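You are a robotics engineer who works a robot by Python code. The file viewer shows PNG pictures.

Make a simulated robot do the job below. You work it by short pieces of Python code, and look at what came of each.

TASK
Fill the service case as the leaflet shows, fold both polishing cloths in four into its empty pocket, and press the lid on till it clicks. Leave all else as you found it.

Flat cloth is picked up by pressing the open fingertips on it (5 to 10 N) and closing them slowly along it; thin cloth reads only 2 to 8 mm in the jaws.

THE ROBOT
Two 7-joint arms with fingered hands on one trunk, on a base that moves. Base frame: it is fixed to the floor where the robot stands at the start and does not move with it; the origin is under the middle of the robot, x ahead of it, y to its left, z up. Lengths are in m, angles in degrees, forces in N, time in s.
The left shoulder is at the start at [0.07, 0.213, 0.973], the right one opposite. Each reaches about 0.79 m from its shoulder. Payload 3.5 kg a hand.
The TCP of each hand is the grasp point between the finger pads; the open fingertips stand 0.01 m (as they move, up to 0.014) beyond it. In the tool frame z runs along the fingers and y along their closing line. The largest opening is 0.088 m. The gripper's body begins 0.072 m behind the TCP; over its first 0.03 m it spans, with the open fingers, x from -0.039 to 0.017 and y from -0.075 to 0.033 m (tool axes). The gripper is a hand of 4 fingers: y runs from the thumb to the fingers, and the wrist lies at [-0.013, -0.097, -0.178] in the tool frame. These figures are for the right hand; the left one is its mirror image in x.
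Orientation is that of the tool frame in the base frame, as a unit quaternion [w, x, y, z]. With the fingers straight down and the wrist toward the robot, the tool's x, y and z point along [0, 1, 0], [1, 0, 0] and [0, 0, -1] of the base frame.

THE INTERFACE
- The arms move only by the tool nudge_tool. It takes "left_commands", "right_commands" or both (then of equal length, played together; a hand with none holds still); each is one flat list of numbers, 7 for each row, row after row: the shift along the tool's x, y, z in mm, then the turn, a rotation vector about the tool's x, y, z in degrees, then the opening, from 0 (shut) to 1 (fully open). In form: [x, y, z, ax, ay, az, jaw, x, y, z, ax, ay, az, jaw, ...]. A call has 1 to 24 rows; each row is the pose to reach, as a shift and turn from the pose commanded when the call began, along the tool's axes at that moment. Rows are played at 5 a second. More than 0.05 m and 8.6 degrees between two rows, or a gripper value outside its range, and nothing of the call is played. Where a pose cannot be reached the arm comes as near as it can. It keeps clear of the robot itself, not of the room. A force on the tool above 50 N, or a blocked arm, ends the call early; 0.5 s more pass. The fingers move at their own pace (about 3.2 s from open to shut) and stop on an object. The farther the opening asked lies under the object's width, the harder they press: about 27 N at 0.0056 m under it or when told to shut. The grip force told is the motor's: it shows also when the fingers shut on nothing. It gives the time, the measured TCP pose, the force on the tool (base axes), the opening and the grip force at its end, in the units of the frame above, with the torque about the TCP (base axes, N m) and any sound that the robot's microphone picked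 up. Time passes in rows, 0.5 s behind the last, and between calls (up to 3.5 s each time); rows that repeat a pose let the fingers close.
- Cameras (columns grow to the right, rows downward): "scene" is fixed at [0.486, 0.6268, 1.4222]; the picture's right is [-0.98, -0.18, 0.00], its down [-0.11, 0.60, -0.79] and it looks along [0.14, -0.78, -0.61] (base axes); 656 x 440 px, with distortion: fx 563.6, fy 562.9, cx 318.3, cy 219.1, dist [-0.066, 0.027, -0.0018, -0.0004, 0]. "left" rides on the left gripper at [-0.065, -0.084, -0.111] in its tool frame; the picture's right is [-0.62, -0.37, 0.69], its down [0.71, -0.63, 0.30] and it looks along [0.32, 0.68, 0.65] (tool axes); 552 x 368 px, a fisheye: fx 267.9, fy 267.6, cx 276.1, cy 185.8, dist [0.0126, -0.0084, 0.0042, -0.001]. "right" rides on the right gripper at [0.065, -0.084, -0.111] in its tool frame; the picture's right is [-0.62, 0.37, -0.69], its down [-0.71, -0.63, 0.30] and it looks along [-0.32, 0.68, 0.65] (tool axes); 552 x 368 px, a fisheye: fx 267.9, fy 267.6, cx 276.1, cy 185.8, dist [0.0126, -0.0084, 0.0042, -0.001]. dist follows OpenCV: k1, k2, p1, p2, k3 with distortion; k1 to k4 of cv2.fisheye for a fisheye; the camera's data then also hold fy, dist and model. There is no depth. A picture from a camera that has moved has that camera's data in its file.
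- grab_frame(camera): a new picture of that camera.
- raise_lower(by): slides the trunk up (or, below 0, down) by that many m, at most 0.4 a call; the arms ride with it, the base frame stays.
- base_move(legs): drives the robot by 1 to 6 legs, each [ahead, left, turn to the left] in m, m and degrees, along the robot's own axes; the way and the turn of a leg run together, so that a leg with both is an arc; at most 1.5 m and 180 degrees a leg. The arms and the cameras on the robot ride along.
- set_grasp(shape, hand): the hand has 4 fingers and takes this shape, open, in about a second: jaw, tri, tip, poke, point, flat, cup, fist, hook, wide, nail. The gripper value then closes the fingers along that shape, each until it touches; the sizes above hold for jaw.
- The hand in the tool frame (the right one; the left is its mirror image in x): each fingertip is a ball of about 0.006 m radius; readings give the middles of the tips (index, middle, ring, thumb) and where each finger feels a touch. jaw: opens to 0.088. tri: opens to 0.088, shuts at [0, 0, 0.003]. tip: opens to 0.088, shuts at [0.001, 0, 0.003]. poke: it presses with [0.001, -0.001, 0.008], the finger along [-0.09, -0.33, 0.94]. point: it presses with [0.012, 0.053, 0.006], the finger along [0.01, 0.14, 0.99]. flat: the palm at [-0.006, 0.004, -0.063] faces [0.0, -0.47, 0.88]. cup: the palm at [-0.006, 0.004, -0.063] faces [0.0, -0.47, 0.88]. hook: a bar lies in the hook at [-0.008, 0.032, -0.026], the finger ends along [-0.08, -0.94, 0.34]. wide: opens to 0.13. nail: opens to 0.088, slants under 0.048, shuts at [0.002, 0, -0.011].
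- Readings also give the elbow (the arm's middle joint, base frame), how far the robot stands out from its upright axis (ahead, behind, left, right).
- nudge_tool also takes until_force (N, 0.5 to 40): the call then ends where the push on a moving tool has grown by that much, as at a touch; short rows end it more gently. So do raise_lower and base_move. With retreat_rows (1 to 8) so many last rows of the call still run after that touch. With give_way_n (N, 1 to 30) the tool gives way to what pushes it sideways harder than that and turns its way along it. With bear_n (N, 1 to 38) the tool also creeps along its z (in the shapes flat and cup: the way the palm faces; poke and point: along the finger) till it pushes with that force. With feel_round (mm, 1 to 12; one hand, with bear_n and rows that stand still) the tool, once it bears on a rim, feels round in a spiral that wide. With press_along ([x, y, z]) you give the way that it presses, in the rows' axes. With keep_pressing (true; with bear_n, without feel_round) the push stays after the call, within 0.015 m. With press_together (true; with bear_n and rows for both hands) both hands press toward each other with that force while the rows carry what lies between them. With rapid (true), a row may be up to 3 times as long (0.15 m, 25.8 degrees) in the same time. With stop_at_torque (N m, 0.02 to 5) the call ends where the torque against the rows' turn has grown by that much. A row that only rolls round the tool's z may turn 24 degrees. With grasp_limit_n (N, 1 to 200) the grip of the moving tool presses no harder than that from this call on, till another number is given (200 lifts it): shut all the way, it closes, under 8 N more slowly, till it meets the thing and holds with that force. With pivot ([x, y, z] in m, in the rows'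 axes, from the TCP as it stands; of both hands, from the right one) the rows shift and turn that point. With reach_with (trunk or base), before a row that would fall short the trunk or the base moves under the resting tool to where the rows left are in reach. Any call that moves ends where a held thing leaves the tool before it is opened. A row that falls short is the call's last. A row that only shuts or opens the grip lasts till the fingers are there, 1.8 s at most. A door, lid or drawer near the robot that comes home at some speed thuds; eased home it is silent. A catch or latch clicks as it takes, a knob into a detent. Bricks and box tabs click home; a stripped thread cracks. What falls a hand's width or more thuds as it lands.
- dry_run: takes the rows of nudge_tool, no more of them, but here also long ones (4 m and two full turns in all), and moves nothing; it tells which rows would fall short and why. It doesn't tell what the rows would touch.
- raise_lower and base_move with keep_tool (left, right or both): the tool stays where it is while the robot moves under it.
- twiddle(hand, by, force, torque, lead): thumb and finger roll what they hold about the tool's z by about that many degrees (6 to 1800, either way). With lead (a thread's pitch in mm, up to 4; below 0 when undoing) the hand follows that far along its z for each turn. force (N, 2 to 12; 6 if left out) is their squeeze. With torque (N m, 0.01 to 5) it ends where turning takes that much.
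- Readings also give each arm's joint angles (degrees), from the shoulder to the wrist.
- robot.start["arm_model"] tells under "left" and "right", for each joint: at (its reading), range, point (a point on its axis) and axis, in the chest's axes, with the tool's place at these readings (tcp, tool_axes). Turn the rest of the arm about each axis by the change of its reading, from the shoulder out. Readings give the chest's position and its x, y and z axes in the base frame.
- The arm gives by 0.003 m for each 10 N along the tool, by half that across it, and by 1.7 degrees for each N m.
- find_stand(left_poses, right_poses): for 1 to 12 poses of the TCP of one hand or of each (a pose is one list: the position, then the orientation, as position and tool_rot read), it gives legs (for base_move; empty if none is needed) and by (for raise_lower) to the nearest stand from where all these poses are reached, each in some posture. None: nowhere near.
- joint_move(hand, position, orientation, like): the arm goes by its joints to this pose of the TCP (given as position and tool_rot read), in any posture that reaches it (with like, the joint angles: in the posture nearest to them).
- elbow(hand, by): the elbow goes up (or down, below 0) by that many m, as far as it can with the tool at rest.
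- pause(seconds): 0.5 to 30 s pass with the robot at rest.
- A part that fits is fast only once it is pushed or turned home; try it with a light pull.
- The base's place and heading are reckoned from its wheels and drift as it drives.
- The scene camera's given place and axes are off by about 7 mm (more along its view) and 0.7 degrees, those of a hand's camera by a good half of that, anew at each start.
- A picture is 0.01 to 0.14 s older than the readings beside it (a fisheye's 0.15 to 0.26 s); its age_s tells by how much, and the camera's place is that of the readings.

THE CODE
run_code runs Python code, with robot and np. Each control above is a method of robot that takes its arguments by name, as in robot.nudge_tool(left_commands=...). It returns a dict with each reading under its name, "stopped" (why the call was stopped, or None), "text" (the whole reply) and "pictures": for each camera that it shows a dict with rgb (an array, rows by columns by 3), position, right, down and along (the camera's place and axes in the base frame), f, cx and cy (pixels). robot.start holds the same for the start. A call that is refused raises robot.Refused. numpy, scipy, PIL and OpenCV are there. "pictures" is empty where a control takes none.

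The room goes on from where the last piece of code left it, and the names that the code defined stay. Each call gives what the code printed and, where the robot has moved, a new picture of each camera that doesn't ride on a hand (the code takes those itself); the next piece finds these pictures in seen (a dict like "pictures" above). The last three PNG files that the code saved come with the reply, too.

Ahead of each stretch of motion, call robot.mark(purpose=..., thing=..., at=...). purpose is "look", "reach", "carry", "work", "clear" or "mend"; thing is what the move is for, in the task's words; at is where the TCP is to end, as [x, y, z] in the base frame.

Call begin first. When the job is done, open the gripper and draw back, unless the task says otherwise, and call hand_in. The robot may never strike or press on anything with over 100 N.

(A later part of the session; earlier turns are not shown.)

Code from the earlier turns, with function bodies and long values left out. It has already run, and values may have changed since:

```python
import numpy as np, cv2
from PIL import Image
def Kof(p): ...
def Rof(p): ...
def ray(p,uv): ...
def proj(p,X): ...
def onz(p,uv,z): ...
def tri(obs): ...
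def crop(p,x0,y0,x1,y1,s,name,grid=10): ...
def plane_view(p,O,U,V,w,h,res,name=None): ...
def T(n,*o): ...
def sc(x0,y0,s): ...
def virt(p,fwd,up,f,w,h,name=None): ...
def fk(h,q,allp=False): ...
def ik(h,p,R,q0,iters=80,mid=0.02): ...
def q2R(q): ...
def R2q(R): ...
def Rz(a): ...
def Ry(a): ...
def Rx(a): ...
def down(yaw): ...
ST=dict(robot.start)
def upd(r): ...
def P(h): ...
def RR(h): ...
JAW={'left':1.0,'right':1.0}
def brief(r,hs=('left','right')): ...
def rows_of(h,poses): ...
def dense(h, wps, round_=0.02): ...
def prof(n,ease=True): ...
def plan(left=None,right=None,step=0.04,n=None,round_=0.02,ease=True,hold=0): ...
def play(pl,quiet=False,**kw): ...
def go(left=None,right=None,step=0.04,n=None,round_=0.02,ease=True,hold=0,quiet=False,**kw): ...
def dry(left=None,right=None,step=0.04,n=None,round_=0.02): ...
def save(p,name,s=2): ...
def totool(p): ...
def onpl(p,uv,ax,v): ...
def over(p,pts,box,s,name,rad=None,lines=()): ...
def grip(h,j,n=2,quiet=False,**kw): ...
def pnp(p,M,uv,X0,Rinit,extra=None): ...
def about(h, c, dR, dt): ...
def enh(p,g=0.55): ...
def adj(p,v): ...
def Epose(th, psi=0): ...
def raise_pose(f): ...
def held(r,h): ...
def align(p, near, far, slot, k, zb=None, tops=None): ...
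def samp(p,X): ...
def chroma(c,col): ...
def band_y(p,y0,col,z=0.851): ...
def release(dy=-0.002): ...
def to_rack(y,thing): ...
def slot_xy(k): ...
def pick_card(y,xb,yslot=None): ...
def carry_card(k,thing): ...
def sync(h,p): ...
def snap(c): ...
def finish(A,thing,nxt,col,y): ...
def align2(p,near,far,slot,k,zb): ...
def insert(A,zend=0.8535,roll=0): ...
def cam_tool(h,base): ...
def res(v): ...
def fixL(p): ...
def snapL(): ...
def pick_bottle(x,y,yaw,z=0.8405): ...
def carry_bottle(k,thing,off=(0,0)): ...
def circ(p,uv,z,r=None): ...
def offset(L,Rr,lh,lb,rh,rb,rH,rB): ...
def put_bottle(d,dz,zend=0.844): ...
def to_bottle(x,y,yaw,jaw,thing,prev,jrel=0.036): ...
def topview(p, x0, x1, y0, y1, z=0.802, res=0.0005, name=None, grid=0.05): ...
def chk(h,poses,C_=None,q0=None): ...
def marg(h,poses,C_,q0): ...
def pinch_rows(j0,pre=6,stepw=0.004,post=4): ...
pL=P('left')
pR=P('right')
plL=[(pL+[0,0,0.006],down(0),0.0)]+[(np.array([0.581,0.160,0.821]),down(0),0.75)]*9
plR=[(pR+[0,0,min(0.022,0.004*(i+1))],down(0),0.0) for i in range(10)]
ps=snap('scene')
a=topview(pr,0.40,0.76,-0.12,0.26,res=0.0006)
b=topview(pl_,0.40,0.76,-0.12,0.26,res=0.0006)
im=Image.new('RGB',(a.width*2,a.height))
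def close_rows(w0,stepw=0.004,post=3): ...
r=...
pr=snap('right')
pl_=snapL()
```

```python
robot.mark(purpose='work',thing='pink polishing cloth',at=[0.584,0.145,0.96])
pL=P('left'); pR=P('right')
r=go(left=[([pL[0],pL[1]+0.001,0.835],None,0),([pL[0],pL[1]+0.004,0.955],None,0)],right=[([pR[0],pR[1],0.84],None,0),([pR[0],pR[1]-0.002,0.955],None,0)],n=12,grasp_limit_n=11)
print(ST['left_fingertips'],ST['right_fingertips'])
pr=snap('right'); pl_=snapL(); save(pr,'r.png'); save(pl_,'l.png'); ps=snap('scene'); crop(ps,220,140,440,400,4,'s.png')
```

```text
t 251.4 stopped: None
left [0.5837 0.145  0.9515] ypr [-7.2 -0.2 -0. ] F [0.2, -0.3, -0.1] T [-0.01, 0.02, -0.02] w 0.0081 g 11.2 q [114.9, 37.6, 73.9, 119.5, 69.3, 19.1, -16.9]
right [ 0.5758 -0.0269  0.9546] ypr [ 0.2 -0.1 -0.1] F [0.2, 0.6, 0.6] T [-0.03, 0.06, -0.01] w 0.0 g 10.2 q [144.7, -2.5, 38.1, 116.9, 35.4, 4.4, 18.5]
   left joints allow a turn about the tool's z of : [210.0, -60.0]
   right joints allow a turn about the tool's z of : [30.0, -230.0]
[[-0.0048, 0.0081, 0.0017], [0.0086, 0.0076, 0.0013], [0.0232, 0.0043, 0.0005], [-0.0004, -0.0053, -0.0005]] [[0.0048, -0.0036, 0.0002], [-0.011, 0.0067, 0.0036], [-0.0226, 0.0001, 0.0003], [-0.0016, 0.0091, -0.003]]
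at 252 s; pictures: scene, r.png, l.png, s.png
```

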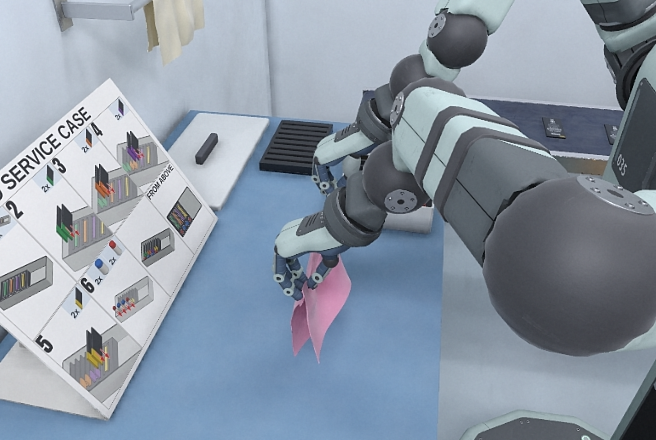

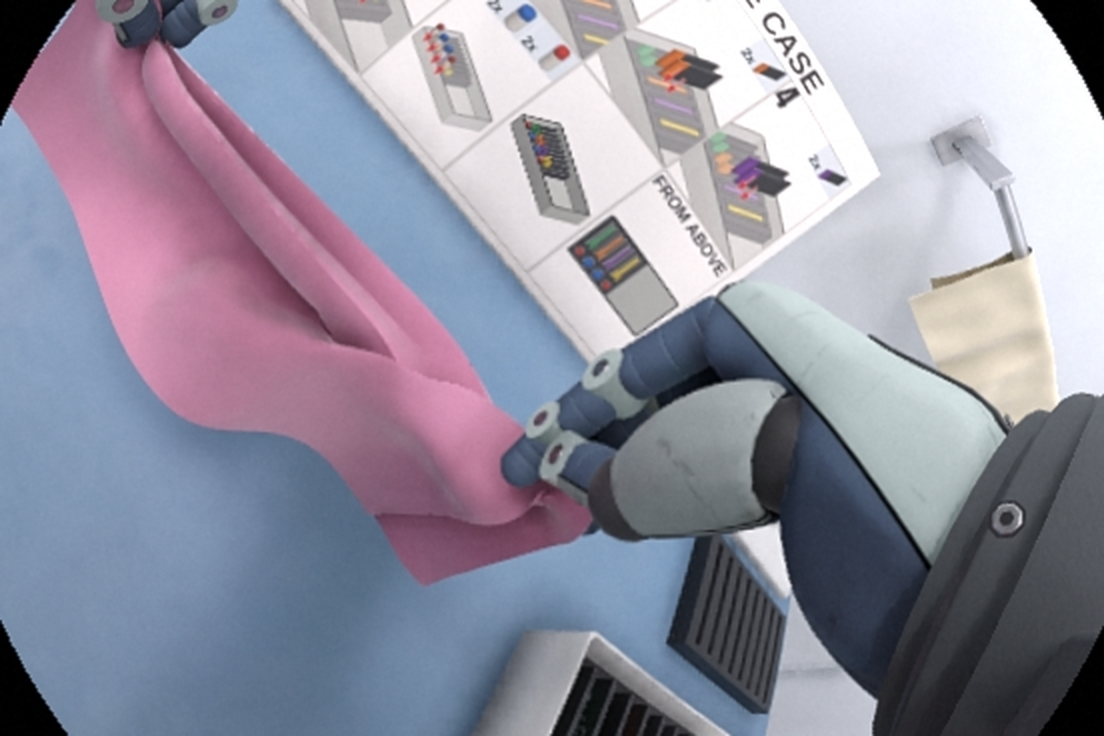

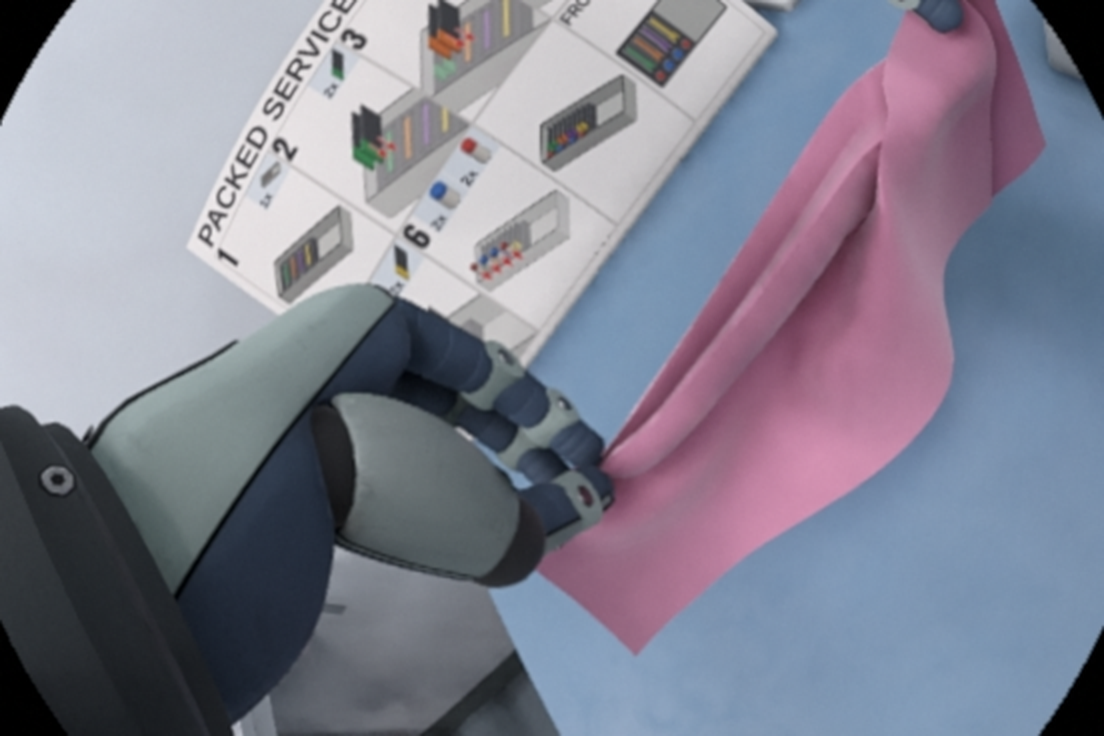

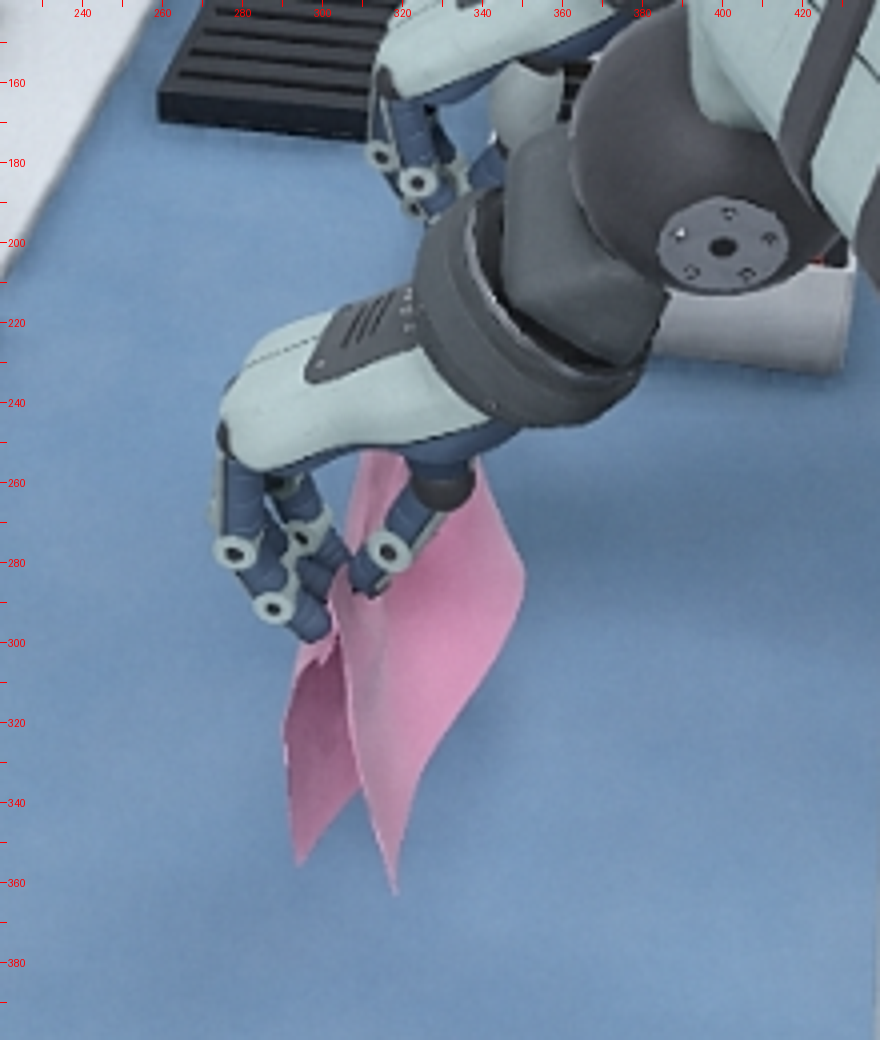

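```python
print('NL',tri([(pl_,(318.3,327.3)),(ps,(318.5,363))]))
print('NR',tri([(pr,(213.5,292.5)),(pl_,(522.5,71.5))]))
print('FL on y=.175',onpl(ps,(294,355.5),1,0.175), 'NL on y', onpl(ps,(318.5,363),1,0.175))
print('mid bottom',tri([(pr,(85,205)),(pl_,(475,185))]))
crop(pr,40,0,310,300,4,'r.png'); crop(pl_,260,0,540,340,3,'l.png')
```

```text
NL (array([0.5616, 0.2077, 0.8771]), [array([0.2, 0.3]), array([-0.2, -0.1])])
NR (array([ 0.5604, -0.0646,  0.8585]), [array([-0.9,  0.9]), array([-1. , -0.9])])
FL on y=.175 [[0.5993 0.175  0.8425]] NL on y [[0.5672 0.175  0.8345]]
mid bottom (array([0.5343, 0.0567, 0.902 ]), [array([ 3.1, -3.4]), array([3.7, 2.8])])
at 252 s; pictures: r.png, l.png
```

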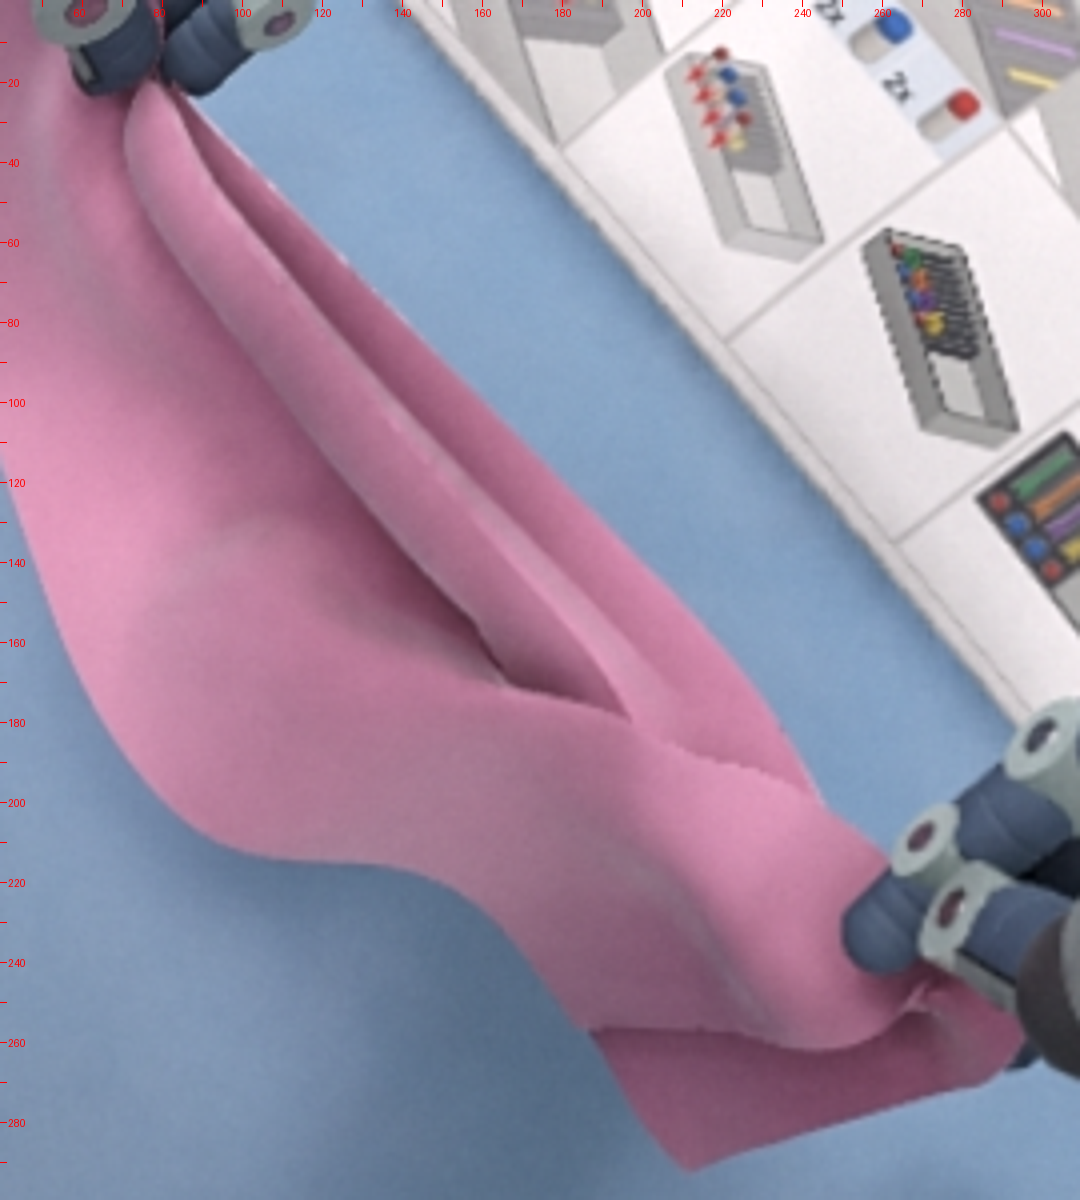

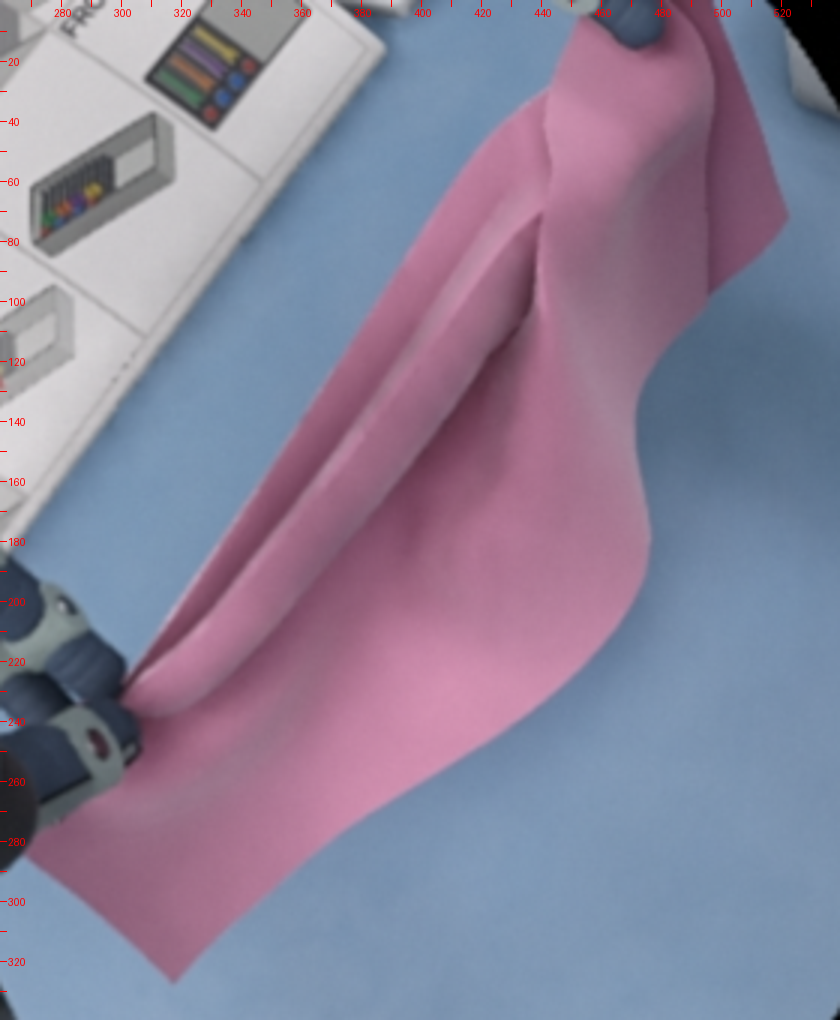

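```python
pL=P('left'); pR=P('right')
robot.mark(purpose='work',thing='pink polishing cloth',at=[0.668,0.145,0.82])
path=[(-0.03,0.925),(-0.022,0.895),(0.03,0.872),(0.065,0.842),(0.085,0.820)]
r=go(left=[([pL[0]+dx,pL[1]+0.001,z],None,0) for dx,z in path],right=[([pR[0]+dx+0.004*(dx>0.02),pR[1]-0.001,z],None,0) for dx,z in path],n=18,round_=0.015)
pr=snap('right'); pl_=snapL(); save(pr,'r.png'); save(pl_,'l.png'); ps=snap('scene'); topview(ps,0.44,0.76,-0.14,0.24,name='t.png')
```

```text
t 256.0 stopped: None
left [0.6684 0.1459 0.8205] ypr [-7.3 -0.2 -0.1] F [-0.1, 0.4, 1.0] T [-0.04, -0.01, -0.03] w 0.0081 g 11.1 q [96.3, 30.7, 65.0, 93.1, 45.0, 25.8, -39.9]
right [ 0.6646 -0.0274  0.8202] ypr [ 0.  0. -0.] F [-0.2, 0.4, 1.1] T [-0.02, 0.05, 0.0] w 0.0 g 10.8 q [116.7, -8.9, 25.5, 89.9, 27.1, 10.3, 9.1]
   left joints allow a turn about the tool's z of : [120.0, -60.0]
   right joints allow a turn about the tool's z of : [50.0, -120.0]
at 256 s; pictures: scene, r.png, l.png, t.png
```

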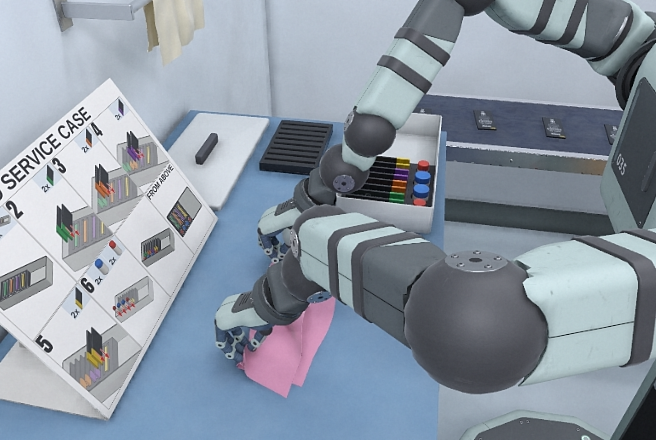

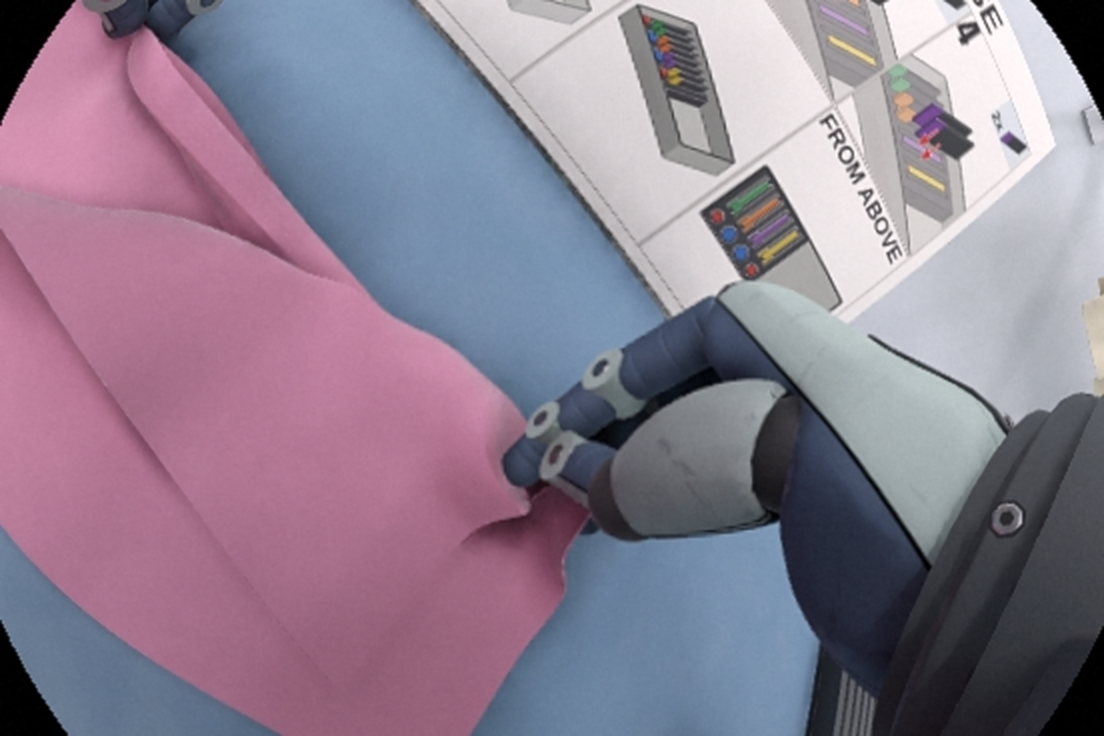

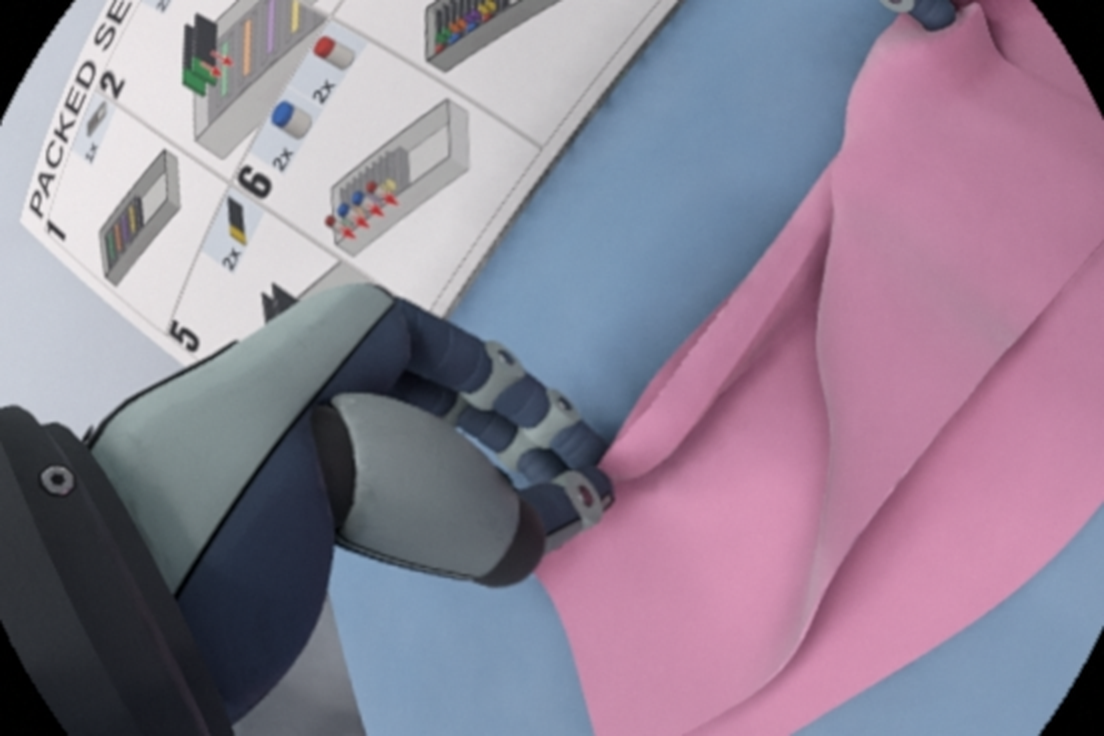

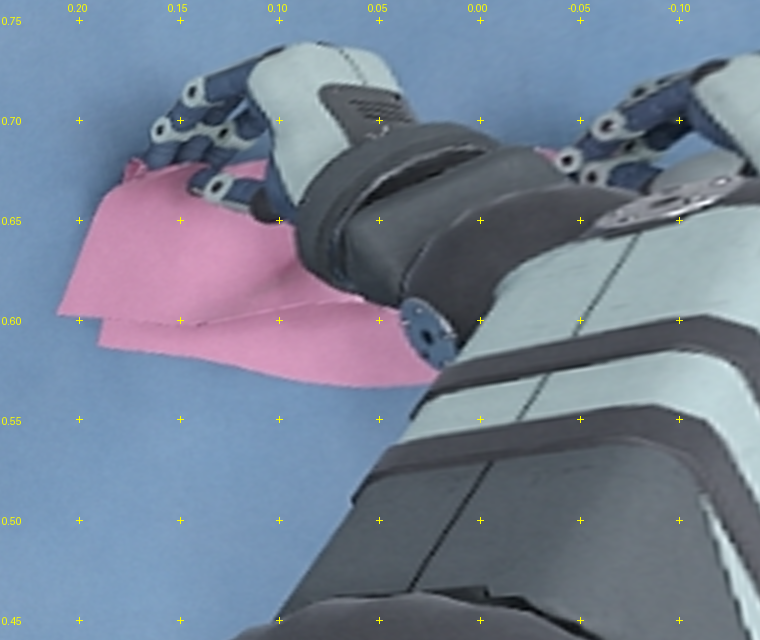

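```python
pL=P('left'); pR=P('right')
robot.mark(purpose='clear',thing='pink polishing cloth',at=[0.66,0.16,0.90])
plL=[(pL,RR('left'),0.4)]*6+[(pL+np.array([0.002,0,0.004])*k,RR('left'),0.4) for k in (1,2.5,5)]+[(pL+np.array([0.01,0.004*k,0.02+0.015*k]),RR('left'),0.4) for k in (1,2,3,3.5)]
plR=[(pR,RR('right'),0.4)]*6+[(pR+np.array([0.002,0,0.004])*k,RR('right'),0.4) for k in (1,2.5,5)]+[(pR+np.array([0.01,-0.004*k,0.02+0.015*k]),RR('right'),0.4) for k in (1,2,3,3.5)]
r=play({'left':plL,'right':plR})
pr=snap('right'); pl_=snapL(); save(pr,'r.png'); save(pl_,'l.png'); ps=snap('scene'); topview(ps,0.44,0.76,-0.14,0.24,name='t.png')
```

```text
t 259.9 stopped: None
left [0.6786 0.1601 0.8922] ypr [-7.3 -0.2 -0.1] F [0.2, 0.2, 0.1] T [-0.01, 0.03, -0.03] w 0.034 g 0.1 q [104.3, 33.4, 69.0, 94.3, 53.2, 18.9, -39.0]
right [ 0.6742 -0.0416  0.8925] ypr [ 0.1 -0.1 -0.1] F [0.1, 0.2, 0.5] T [-0.02, 0.05, -0.01] w 0.0355 g 0.2 q [127.3, -5.1, 26.9, 93.4, 26.9, 3.1, 6.6]
   left joints allow a turn about the tool's z of : [120.0, -80.0]
   right joints allow a turn about the tool's z of : [50.0, -120.0]
at 260 s; pictures: scene, r.png, l.png, t.png
```

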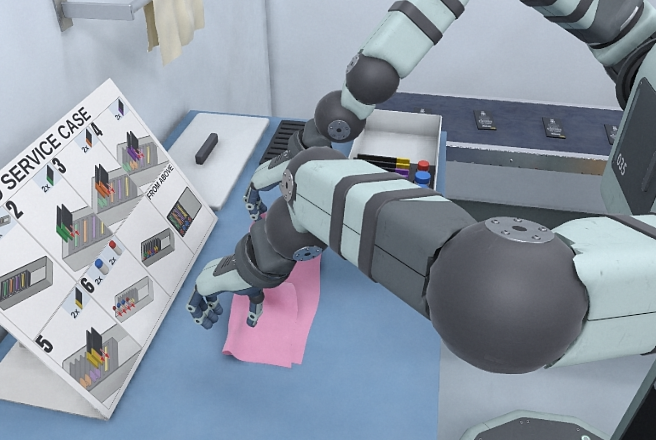

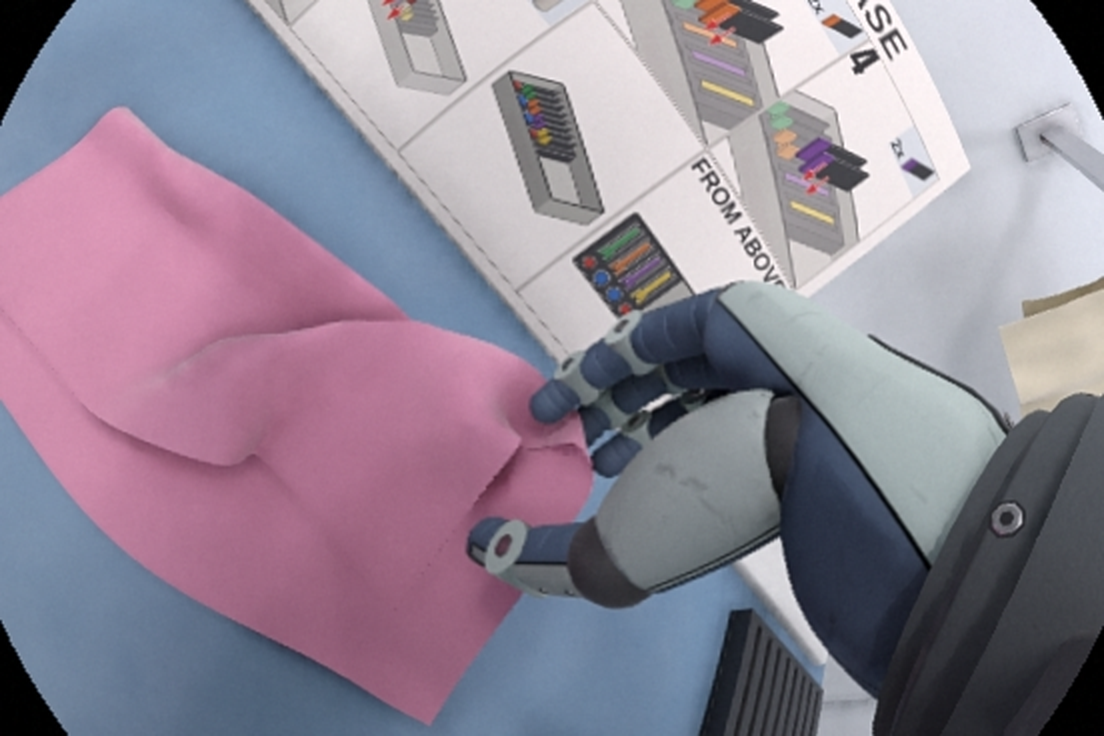

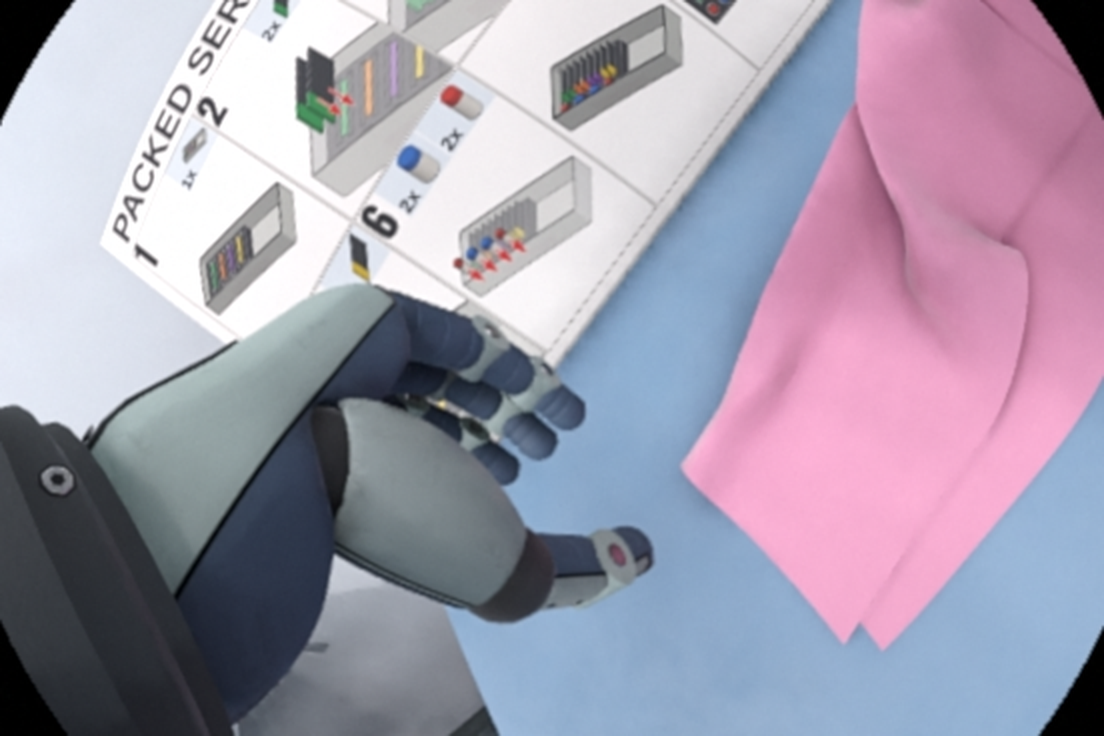

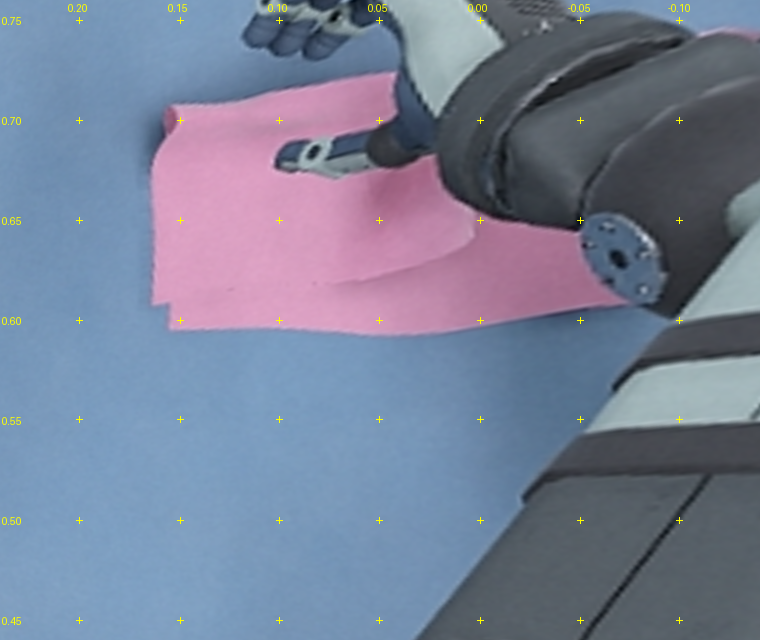

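```python
print(r['text'])
crop(pr,200,140,340,290,7,'r.png'); crop(ps,220,150,340,270,8,'s.png')
```

```text
time: 259.9
left_position: [0.6786, 0.1601, 0.8922]
left_tool_rot: [0.002, 0.751, 0.661, 0.001]
left_ft_force: [0.2, 0.2, 0.1]
left_torque: [-0.01, 0.03, -0.03]
left_width: 0.034
left_gripper_force: 0.1
left_shape: jaw
left_fingertips: [[-0.0058, 0.0225, 0.0031], [0.0093, 0.0224, 0.0031], [0.0245, 0.0242, 0.0001], [0.0004, -0.0242, 0.0026]]
left_joint angles: [104.3, 33.4, 69.0, 94.3, 53.2, 18.9, -39.0]
left_elbow: [0.4129, 0.3691, 1.1838]
right_position: [0.6742, -0.0416, 0.8925]
right_tool_rot: [0.001, 0.707, 0.708, 0.0]
right_ft_force: [0.1, 0.2, 0.5]
right_torque: [-0.02, 0.05, -0.01]
right_width: 0.0355
right_gripper_force: 0.2
right_shape: jaw
right_fingertips: [[0.0044, 0.0225, 0.0029], [-0.01, 0.0238, 0.0035], [-0.0228, 0.0244, 0.0005], [0.0002, -0.025, 0.002]]
right_joint angles: [127.3, -5.1, 26.9, 93.4, 26.9, 3.1, 6.6]
right_elbow: [0.407, -0.157, 1.2859]
left joints allow a turn about the tool's z of: [120.0, -80.0]
right joints allow a turn about the tool's z of: [50.0, -120.0]
trunk travel left (down, up): [-0.692, 0.148]
robot x, y, heading: [0.0894, 0.0125, 0.1]
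stands out: [0.65, 0.26, 0.43, 0.27]
chest position: [0.0922, 0.0172, 1.1295]
chest axes: [[1.0, 0.0013, -0.0038], [-0.0013, 1.0, -0.0007], [0.0038, 0.0007, 1.0]]
at 260 s; pictures: r.png, s.png
```

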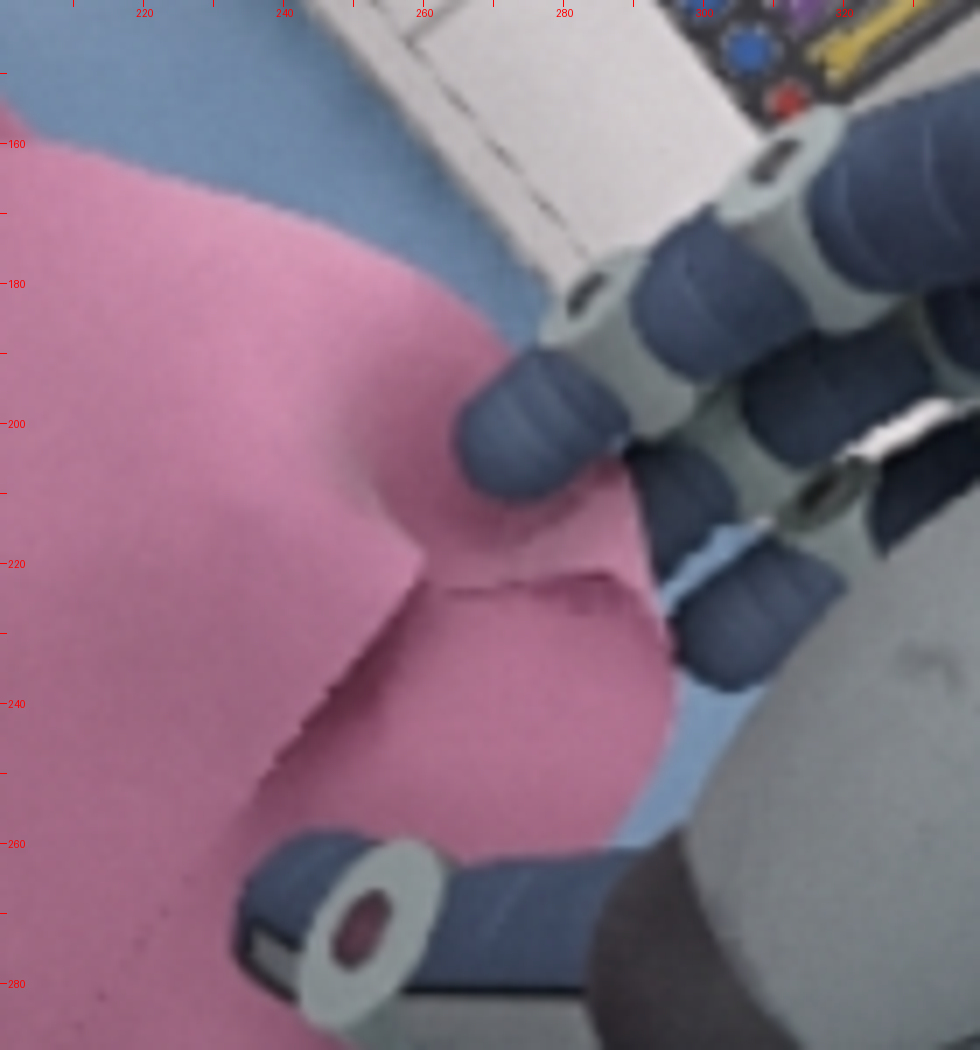

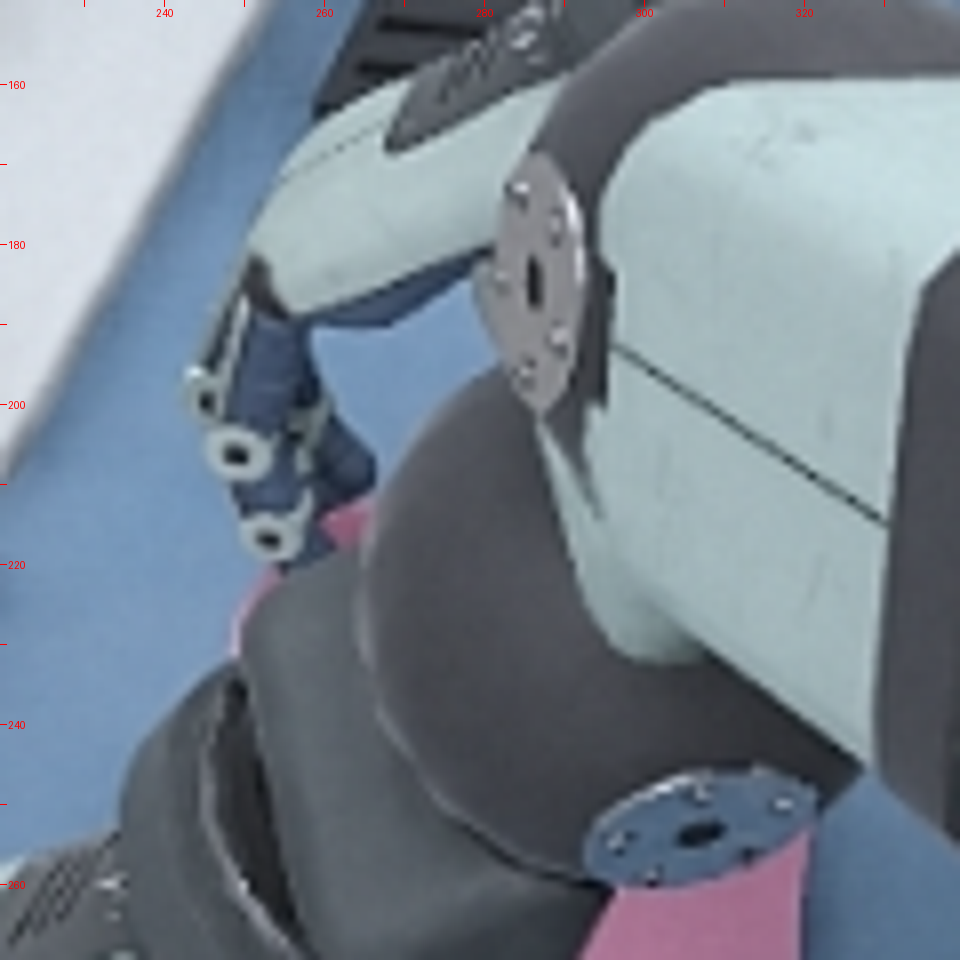

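```python
a=topview(pr,0.54,0.80,-0.16,0.22,res=0.0006); b=topview(pl_,0.54,0.80,-0.16,0.22,res=0.0006)
im=Image.new('RGB',(a.width*2,a.height)); im.paste(b,(0,0)); im.paste(a,(a.width,0)); im.save('t2.png')
print(tri([(pr,(127,228)),(pl_,(502,121))]))
print(onz(pr,(215.5,362),0.803))
```

```text
(array([0.6464, 0.0127, 0.8154]), [array([-0.,  0.]), array([-0., -0.])])
[[ 0.6071 -0.1103  0.803 ]]
at 260 s; pictures: t2.png
```

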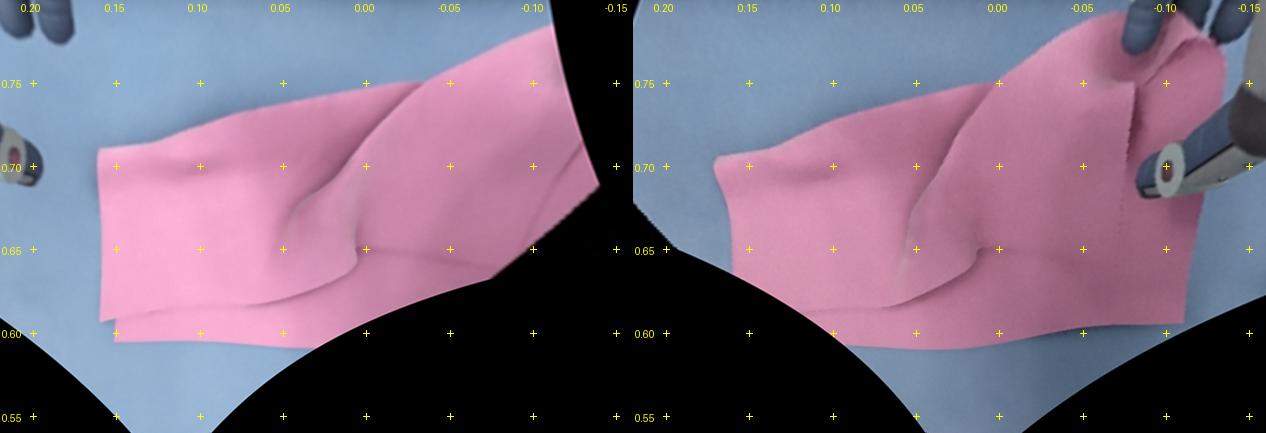

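```python
robot.mark(purpose='mend',thing='pink polishing cloth',at=[0.678,-0.085,0.824])
r=go(right=[([0.676,-0.072,0.85],None,None),([0.678,-0.086,0.824],None,None)],n=7)
pr=snap('right'); pl_=snapL(); save(pr,'r.png')
a=topview(pr,0.54,0.80,-0.16,0.22,res=0.0006); b=topview(pl_,0.54,0.80,-0.16,0.22,res=0.0006)
im=Image.new('RGB',(a.width*2,a.height)); im.paste(b,(0,0)); im.paste(a,(a.width,0)); im.save('t2.png')
```

```text
t 261.7 stopped: None
right [ 0.6796 -0.0861  0.8242] ypr [-0.  -0.1 -0.1] F [0.2, 0.4, 0.7] T [-0.03, 0.07, -0.01] w 0.0355 g 0.0 q [117.9, -1.5, 20.7, 91.8, 21.0, 11.2, 2.3]
   right joints allow a turn about the tool's z of : [70.0, -110.0]
at 262 s; pictures: scene, r.png, t2.png
```

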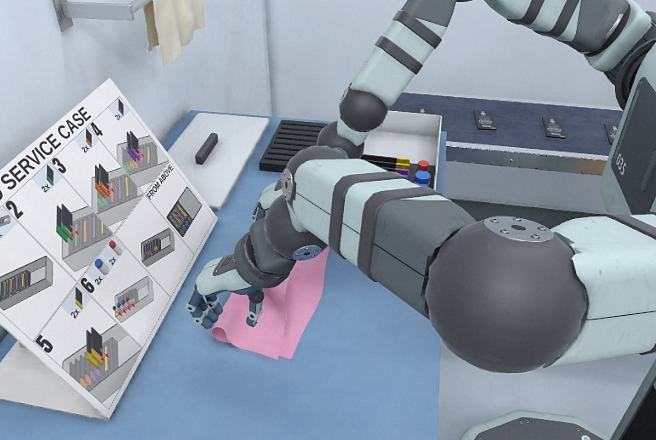

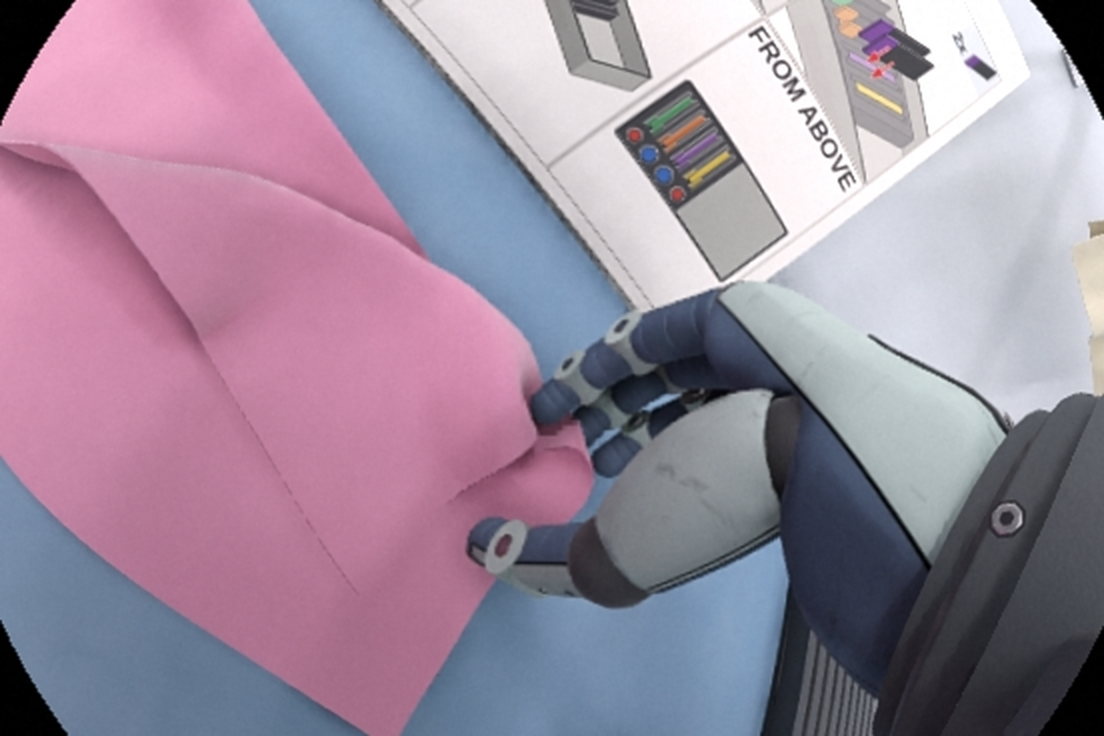

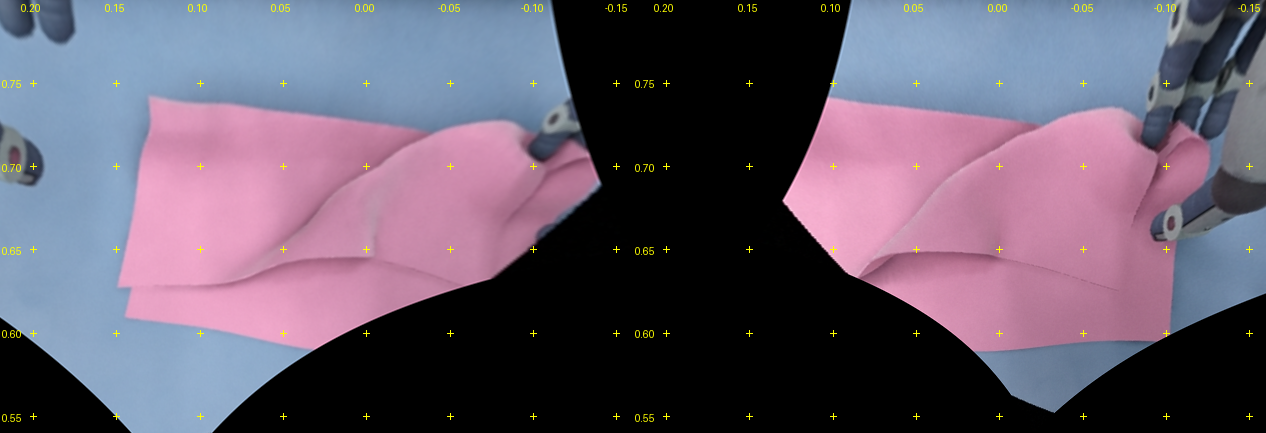

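```python
r=upd(robot.set_grasp(shape='tip',hand='right')); JAW['right']=1.0; brief(r,('right',)); print(ST['right_fingertips'])
pr=snap('right'); pl_=snapL(); save(pr,'r.png')
def two(x0=0.54,x1=0.80,y0=-0.16,y1=0.22,res=0.0006,name='t2.png',z=0.802):
    a=topview(pr,x0,x1,y0,y1,res=res,z=z); b=topview(pl_,x0,x1,y0,y1,res=res,z=z)
    im=Image.new('RGB',(a.width*2,a.height)); im.paste(b,(0,0)); im.paste(a,(a.width,0)); im.save(name)
two()
```

```text
t 262.6 stopped: None
right [ 0.6795 -0.086   0.8245] ypr [-0.  -0.1 -0.1] F [0.0, 0.1, 0.8] T [-0.02, 0.05, -0.01] w 0.0825 g 0.1 q [117.9, -1.5, 20.7, 91.8, 21.1, 11.1, 2.3]
[[-0.0003, 0.0485, 0.0023], [-0.0066, -0.0025, -0.0381], [-0.0207, -0.0048, -0.0437], [0.0001, -0.0501, 0.0016]]
at 263 s; pictures: scene, r.png, t2.png
```

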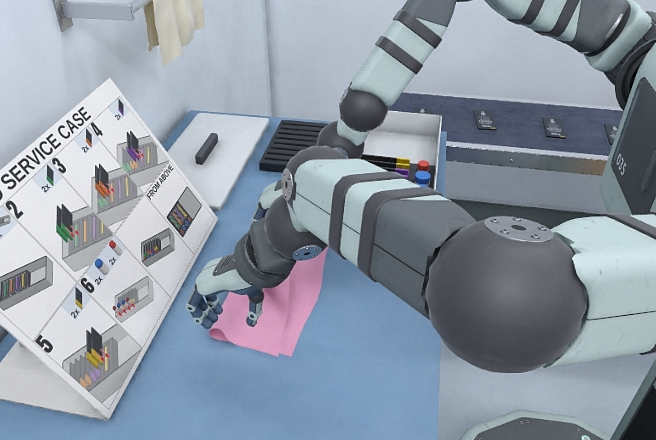

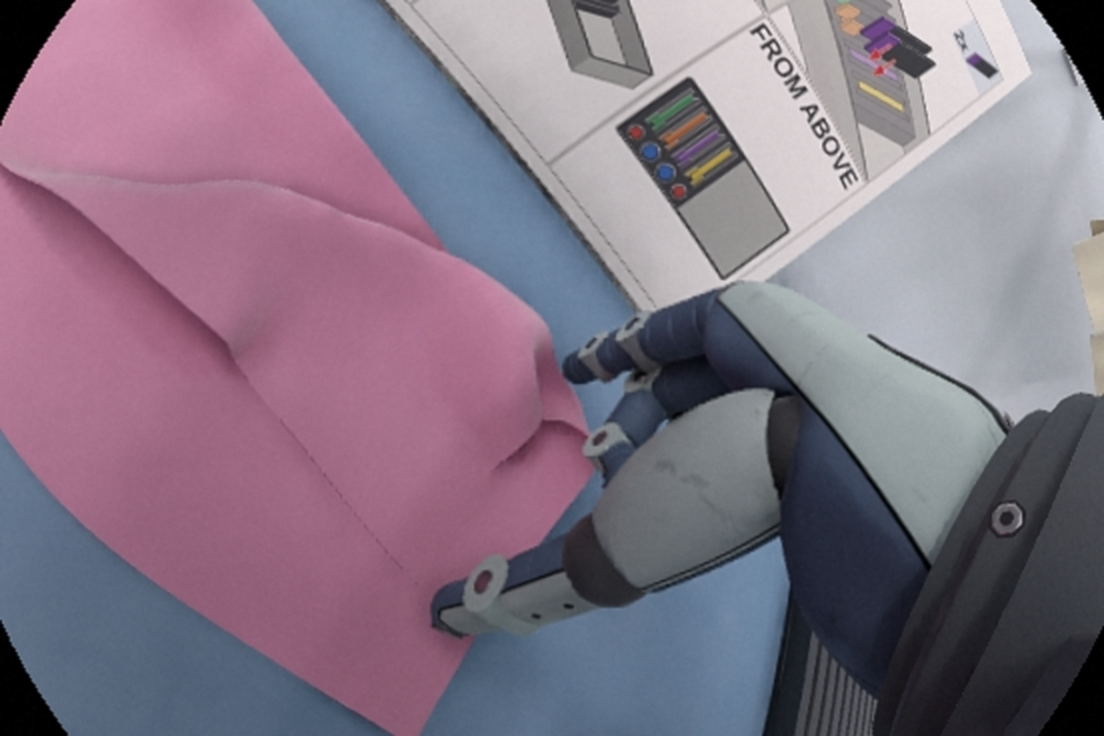

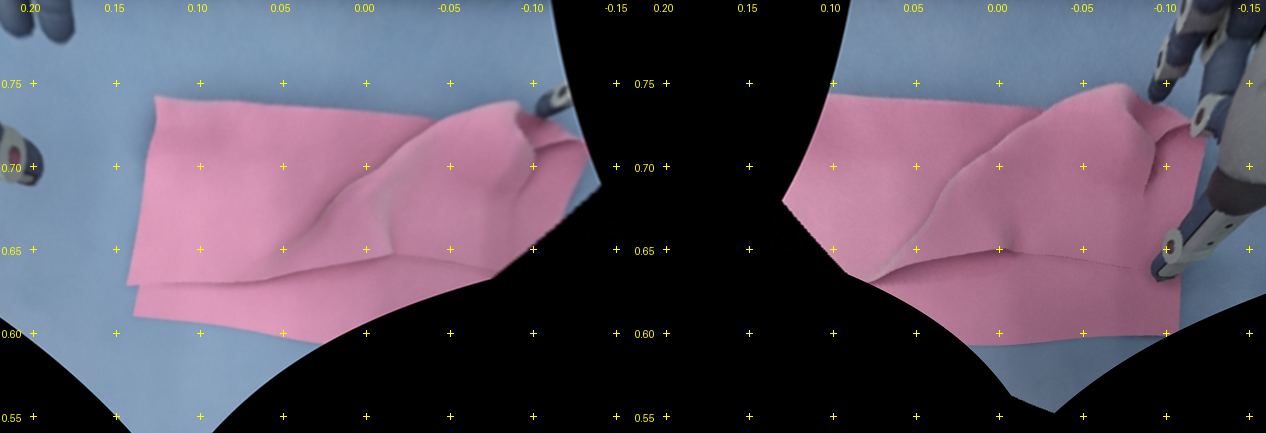

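```python
robot.mark(purpose='mend',thing='pink polishing cloth',at=[0.622,-0.092,0.812])
p0=P('right'); R0=down(0)
pl={'right':[(p0+[0,0,0.012],R0,1.0),(p0+[-0.002,0.002,0.024],R0,0.1)]+[(p0+np.array([-0.002,0.002,0.024])+(np.array([0.657,-0.073,0.843])-p0-[-0.002,0.002,0.024])*k/10,R0,0.1) for k in range(1,11)]+[(np.array([0.657,-0.073,z]),R0,0.1) for z in(0.836,0.828,0.821,0.817)]}
r=play(pl); print(ST['right_fingertips'])
pr=snap('right'); save(pr,'r.png')
```

```text
t 266.4 stopped: None
right [ 0.6569 -0.0723  0.817 ] ypr [ 0.  0. -0.] F [0.1, 0.1, 0.8] T [-0.03, 0.06, 0.0] w 0.0092 g 0.1 q [118.4, -3.3, 22.1, 96.1, 23.1, 14.4, 5.9]
   right joints allow a turn about the tool's z of : [60.0, -130.0]
[[0.001, 0.0096, 0.0039], [-0.0068, -0.0038, -0.0396], [-0.0218, -0.006, -0.0469], [0.0004, -0.0116, 0.0018]]
at 266 s; pictures: scene, r.png
```

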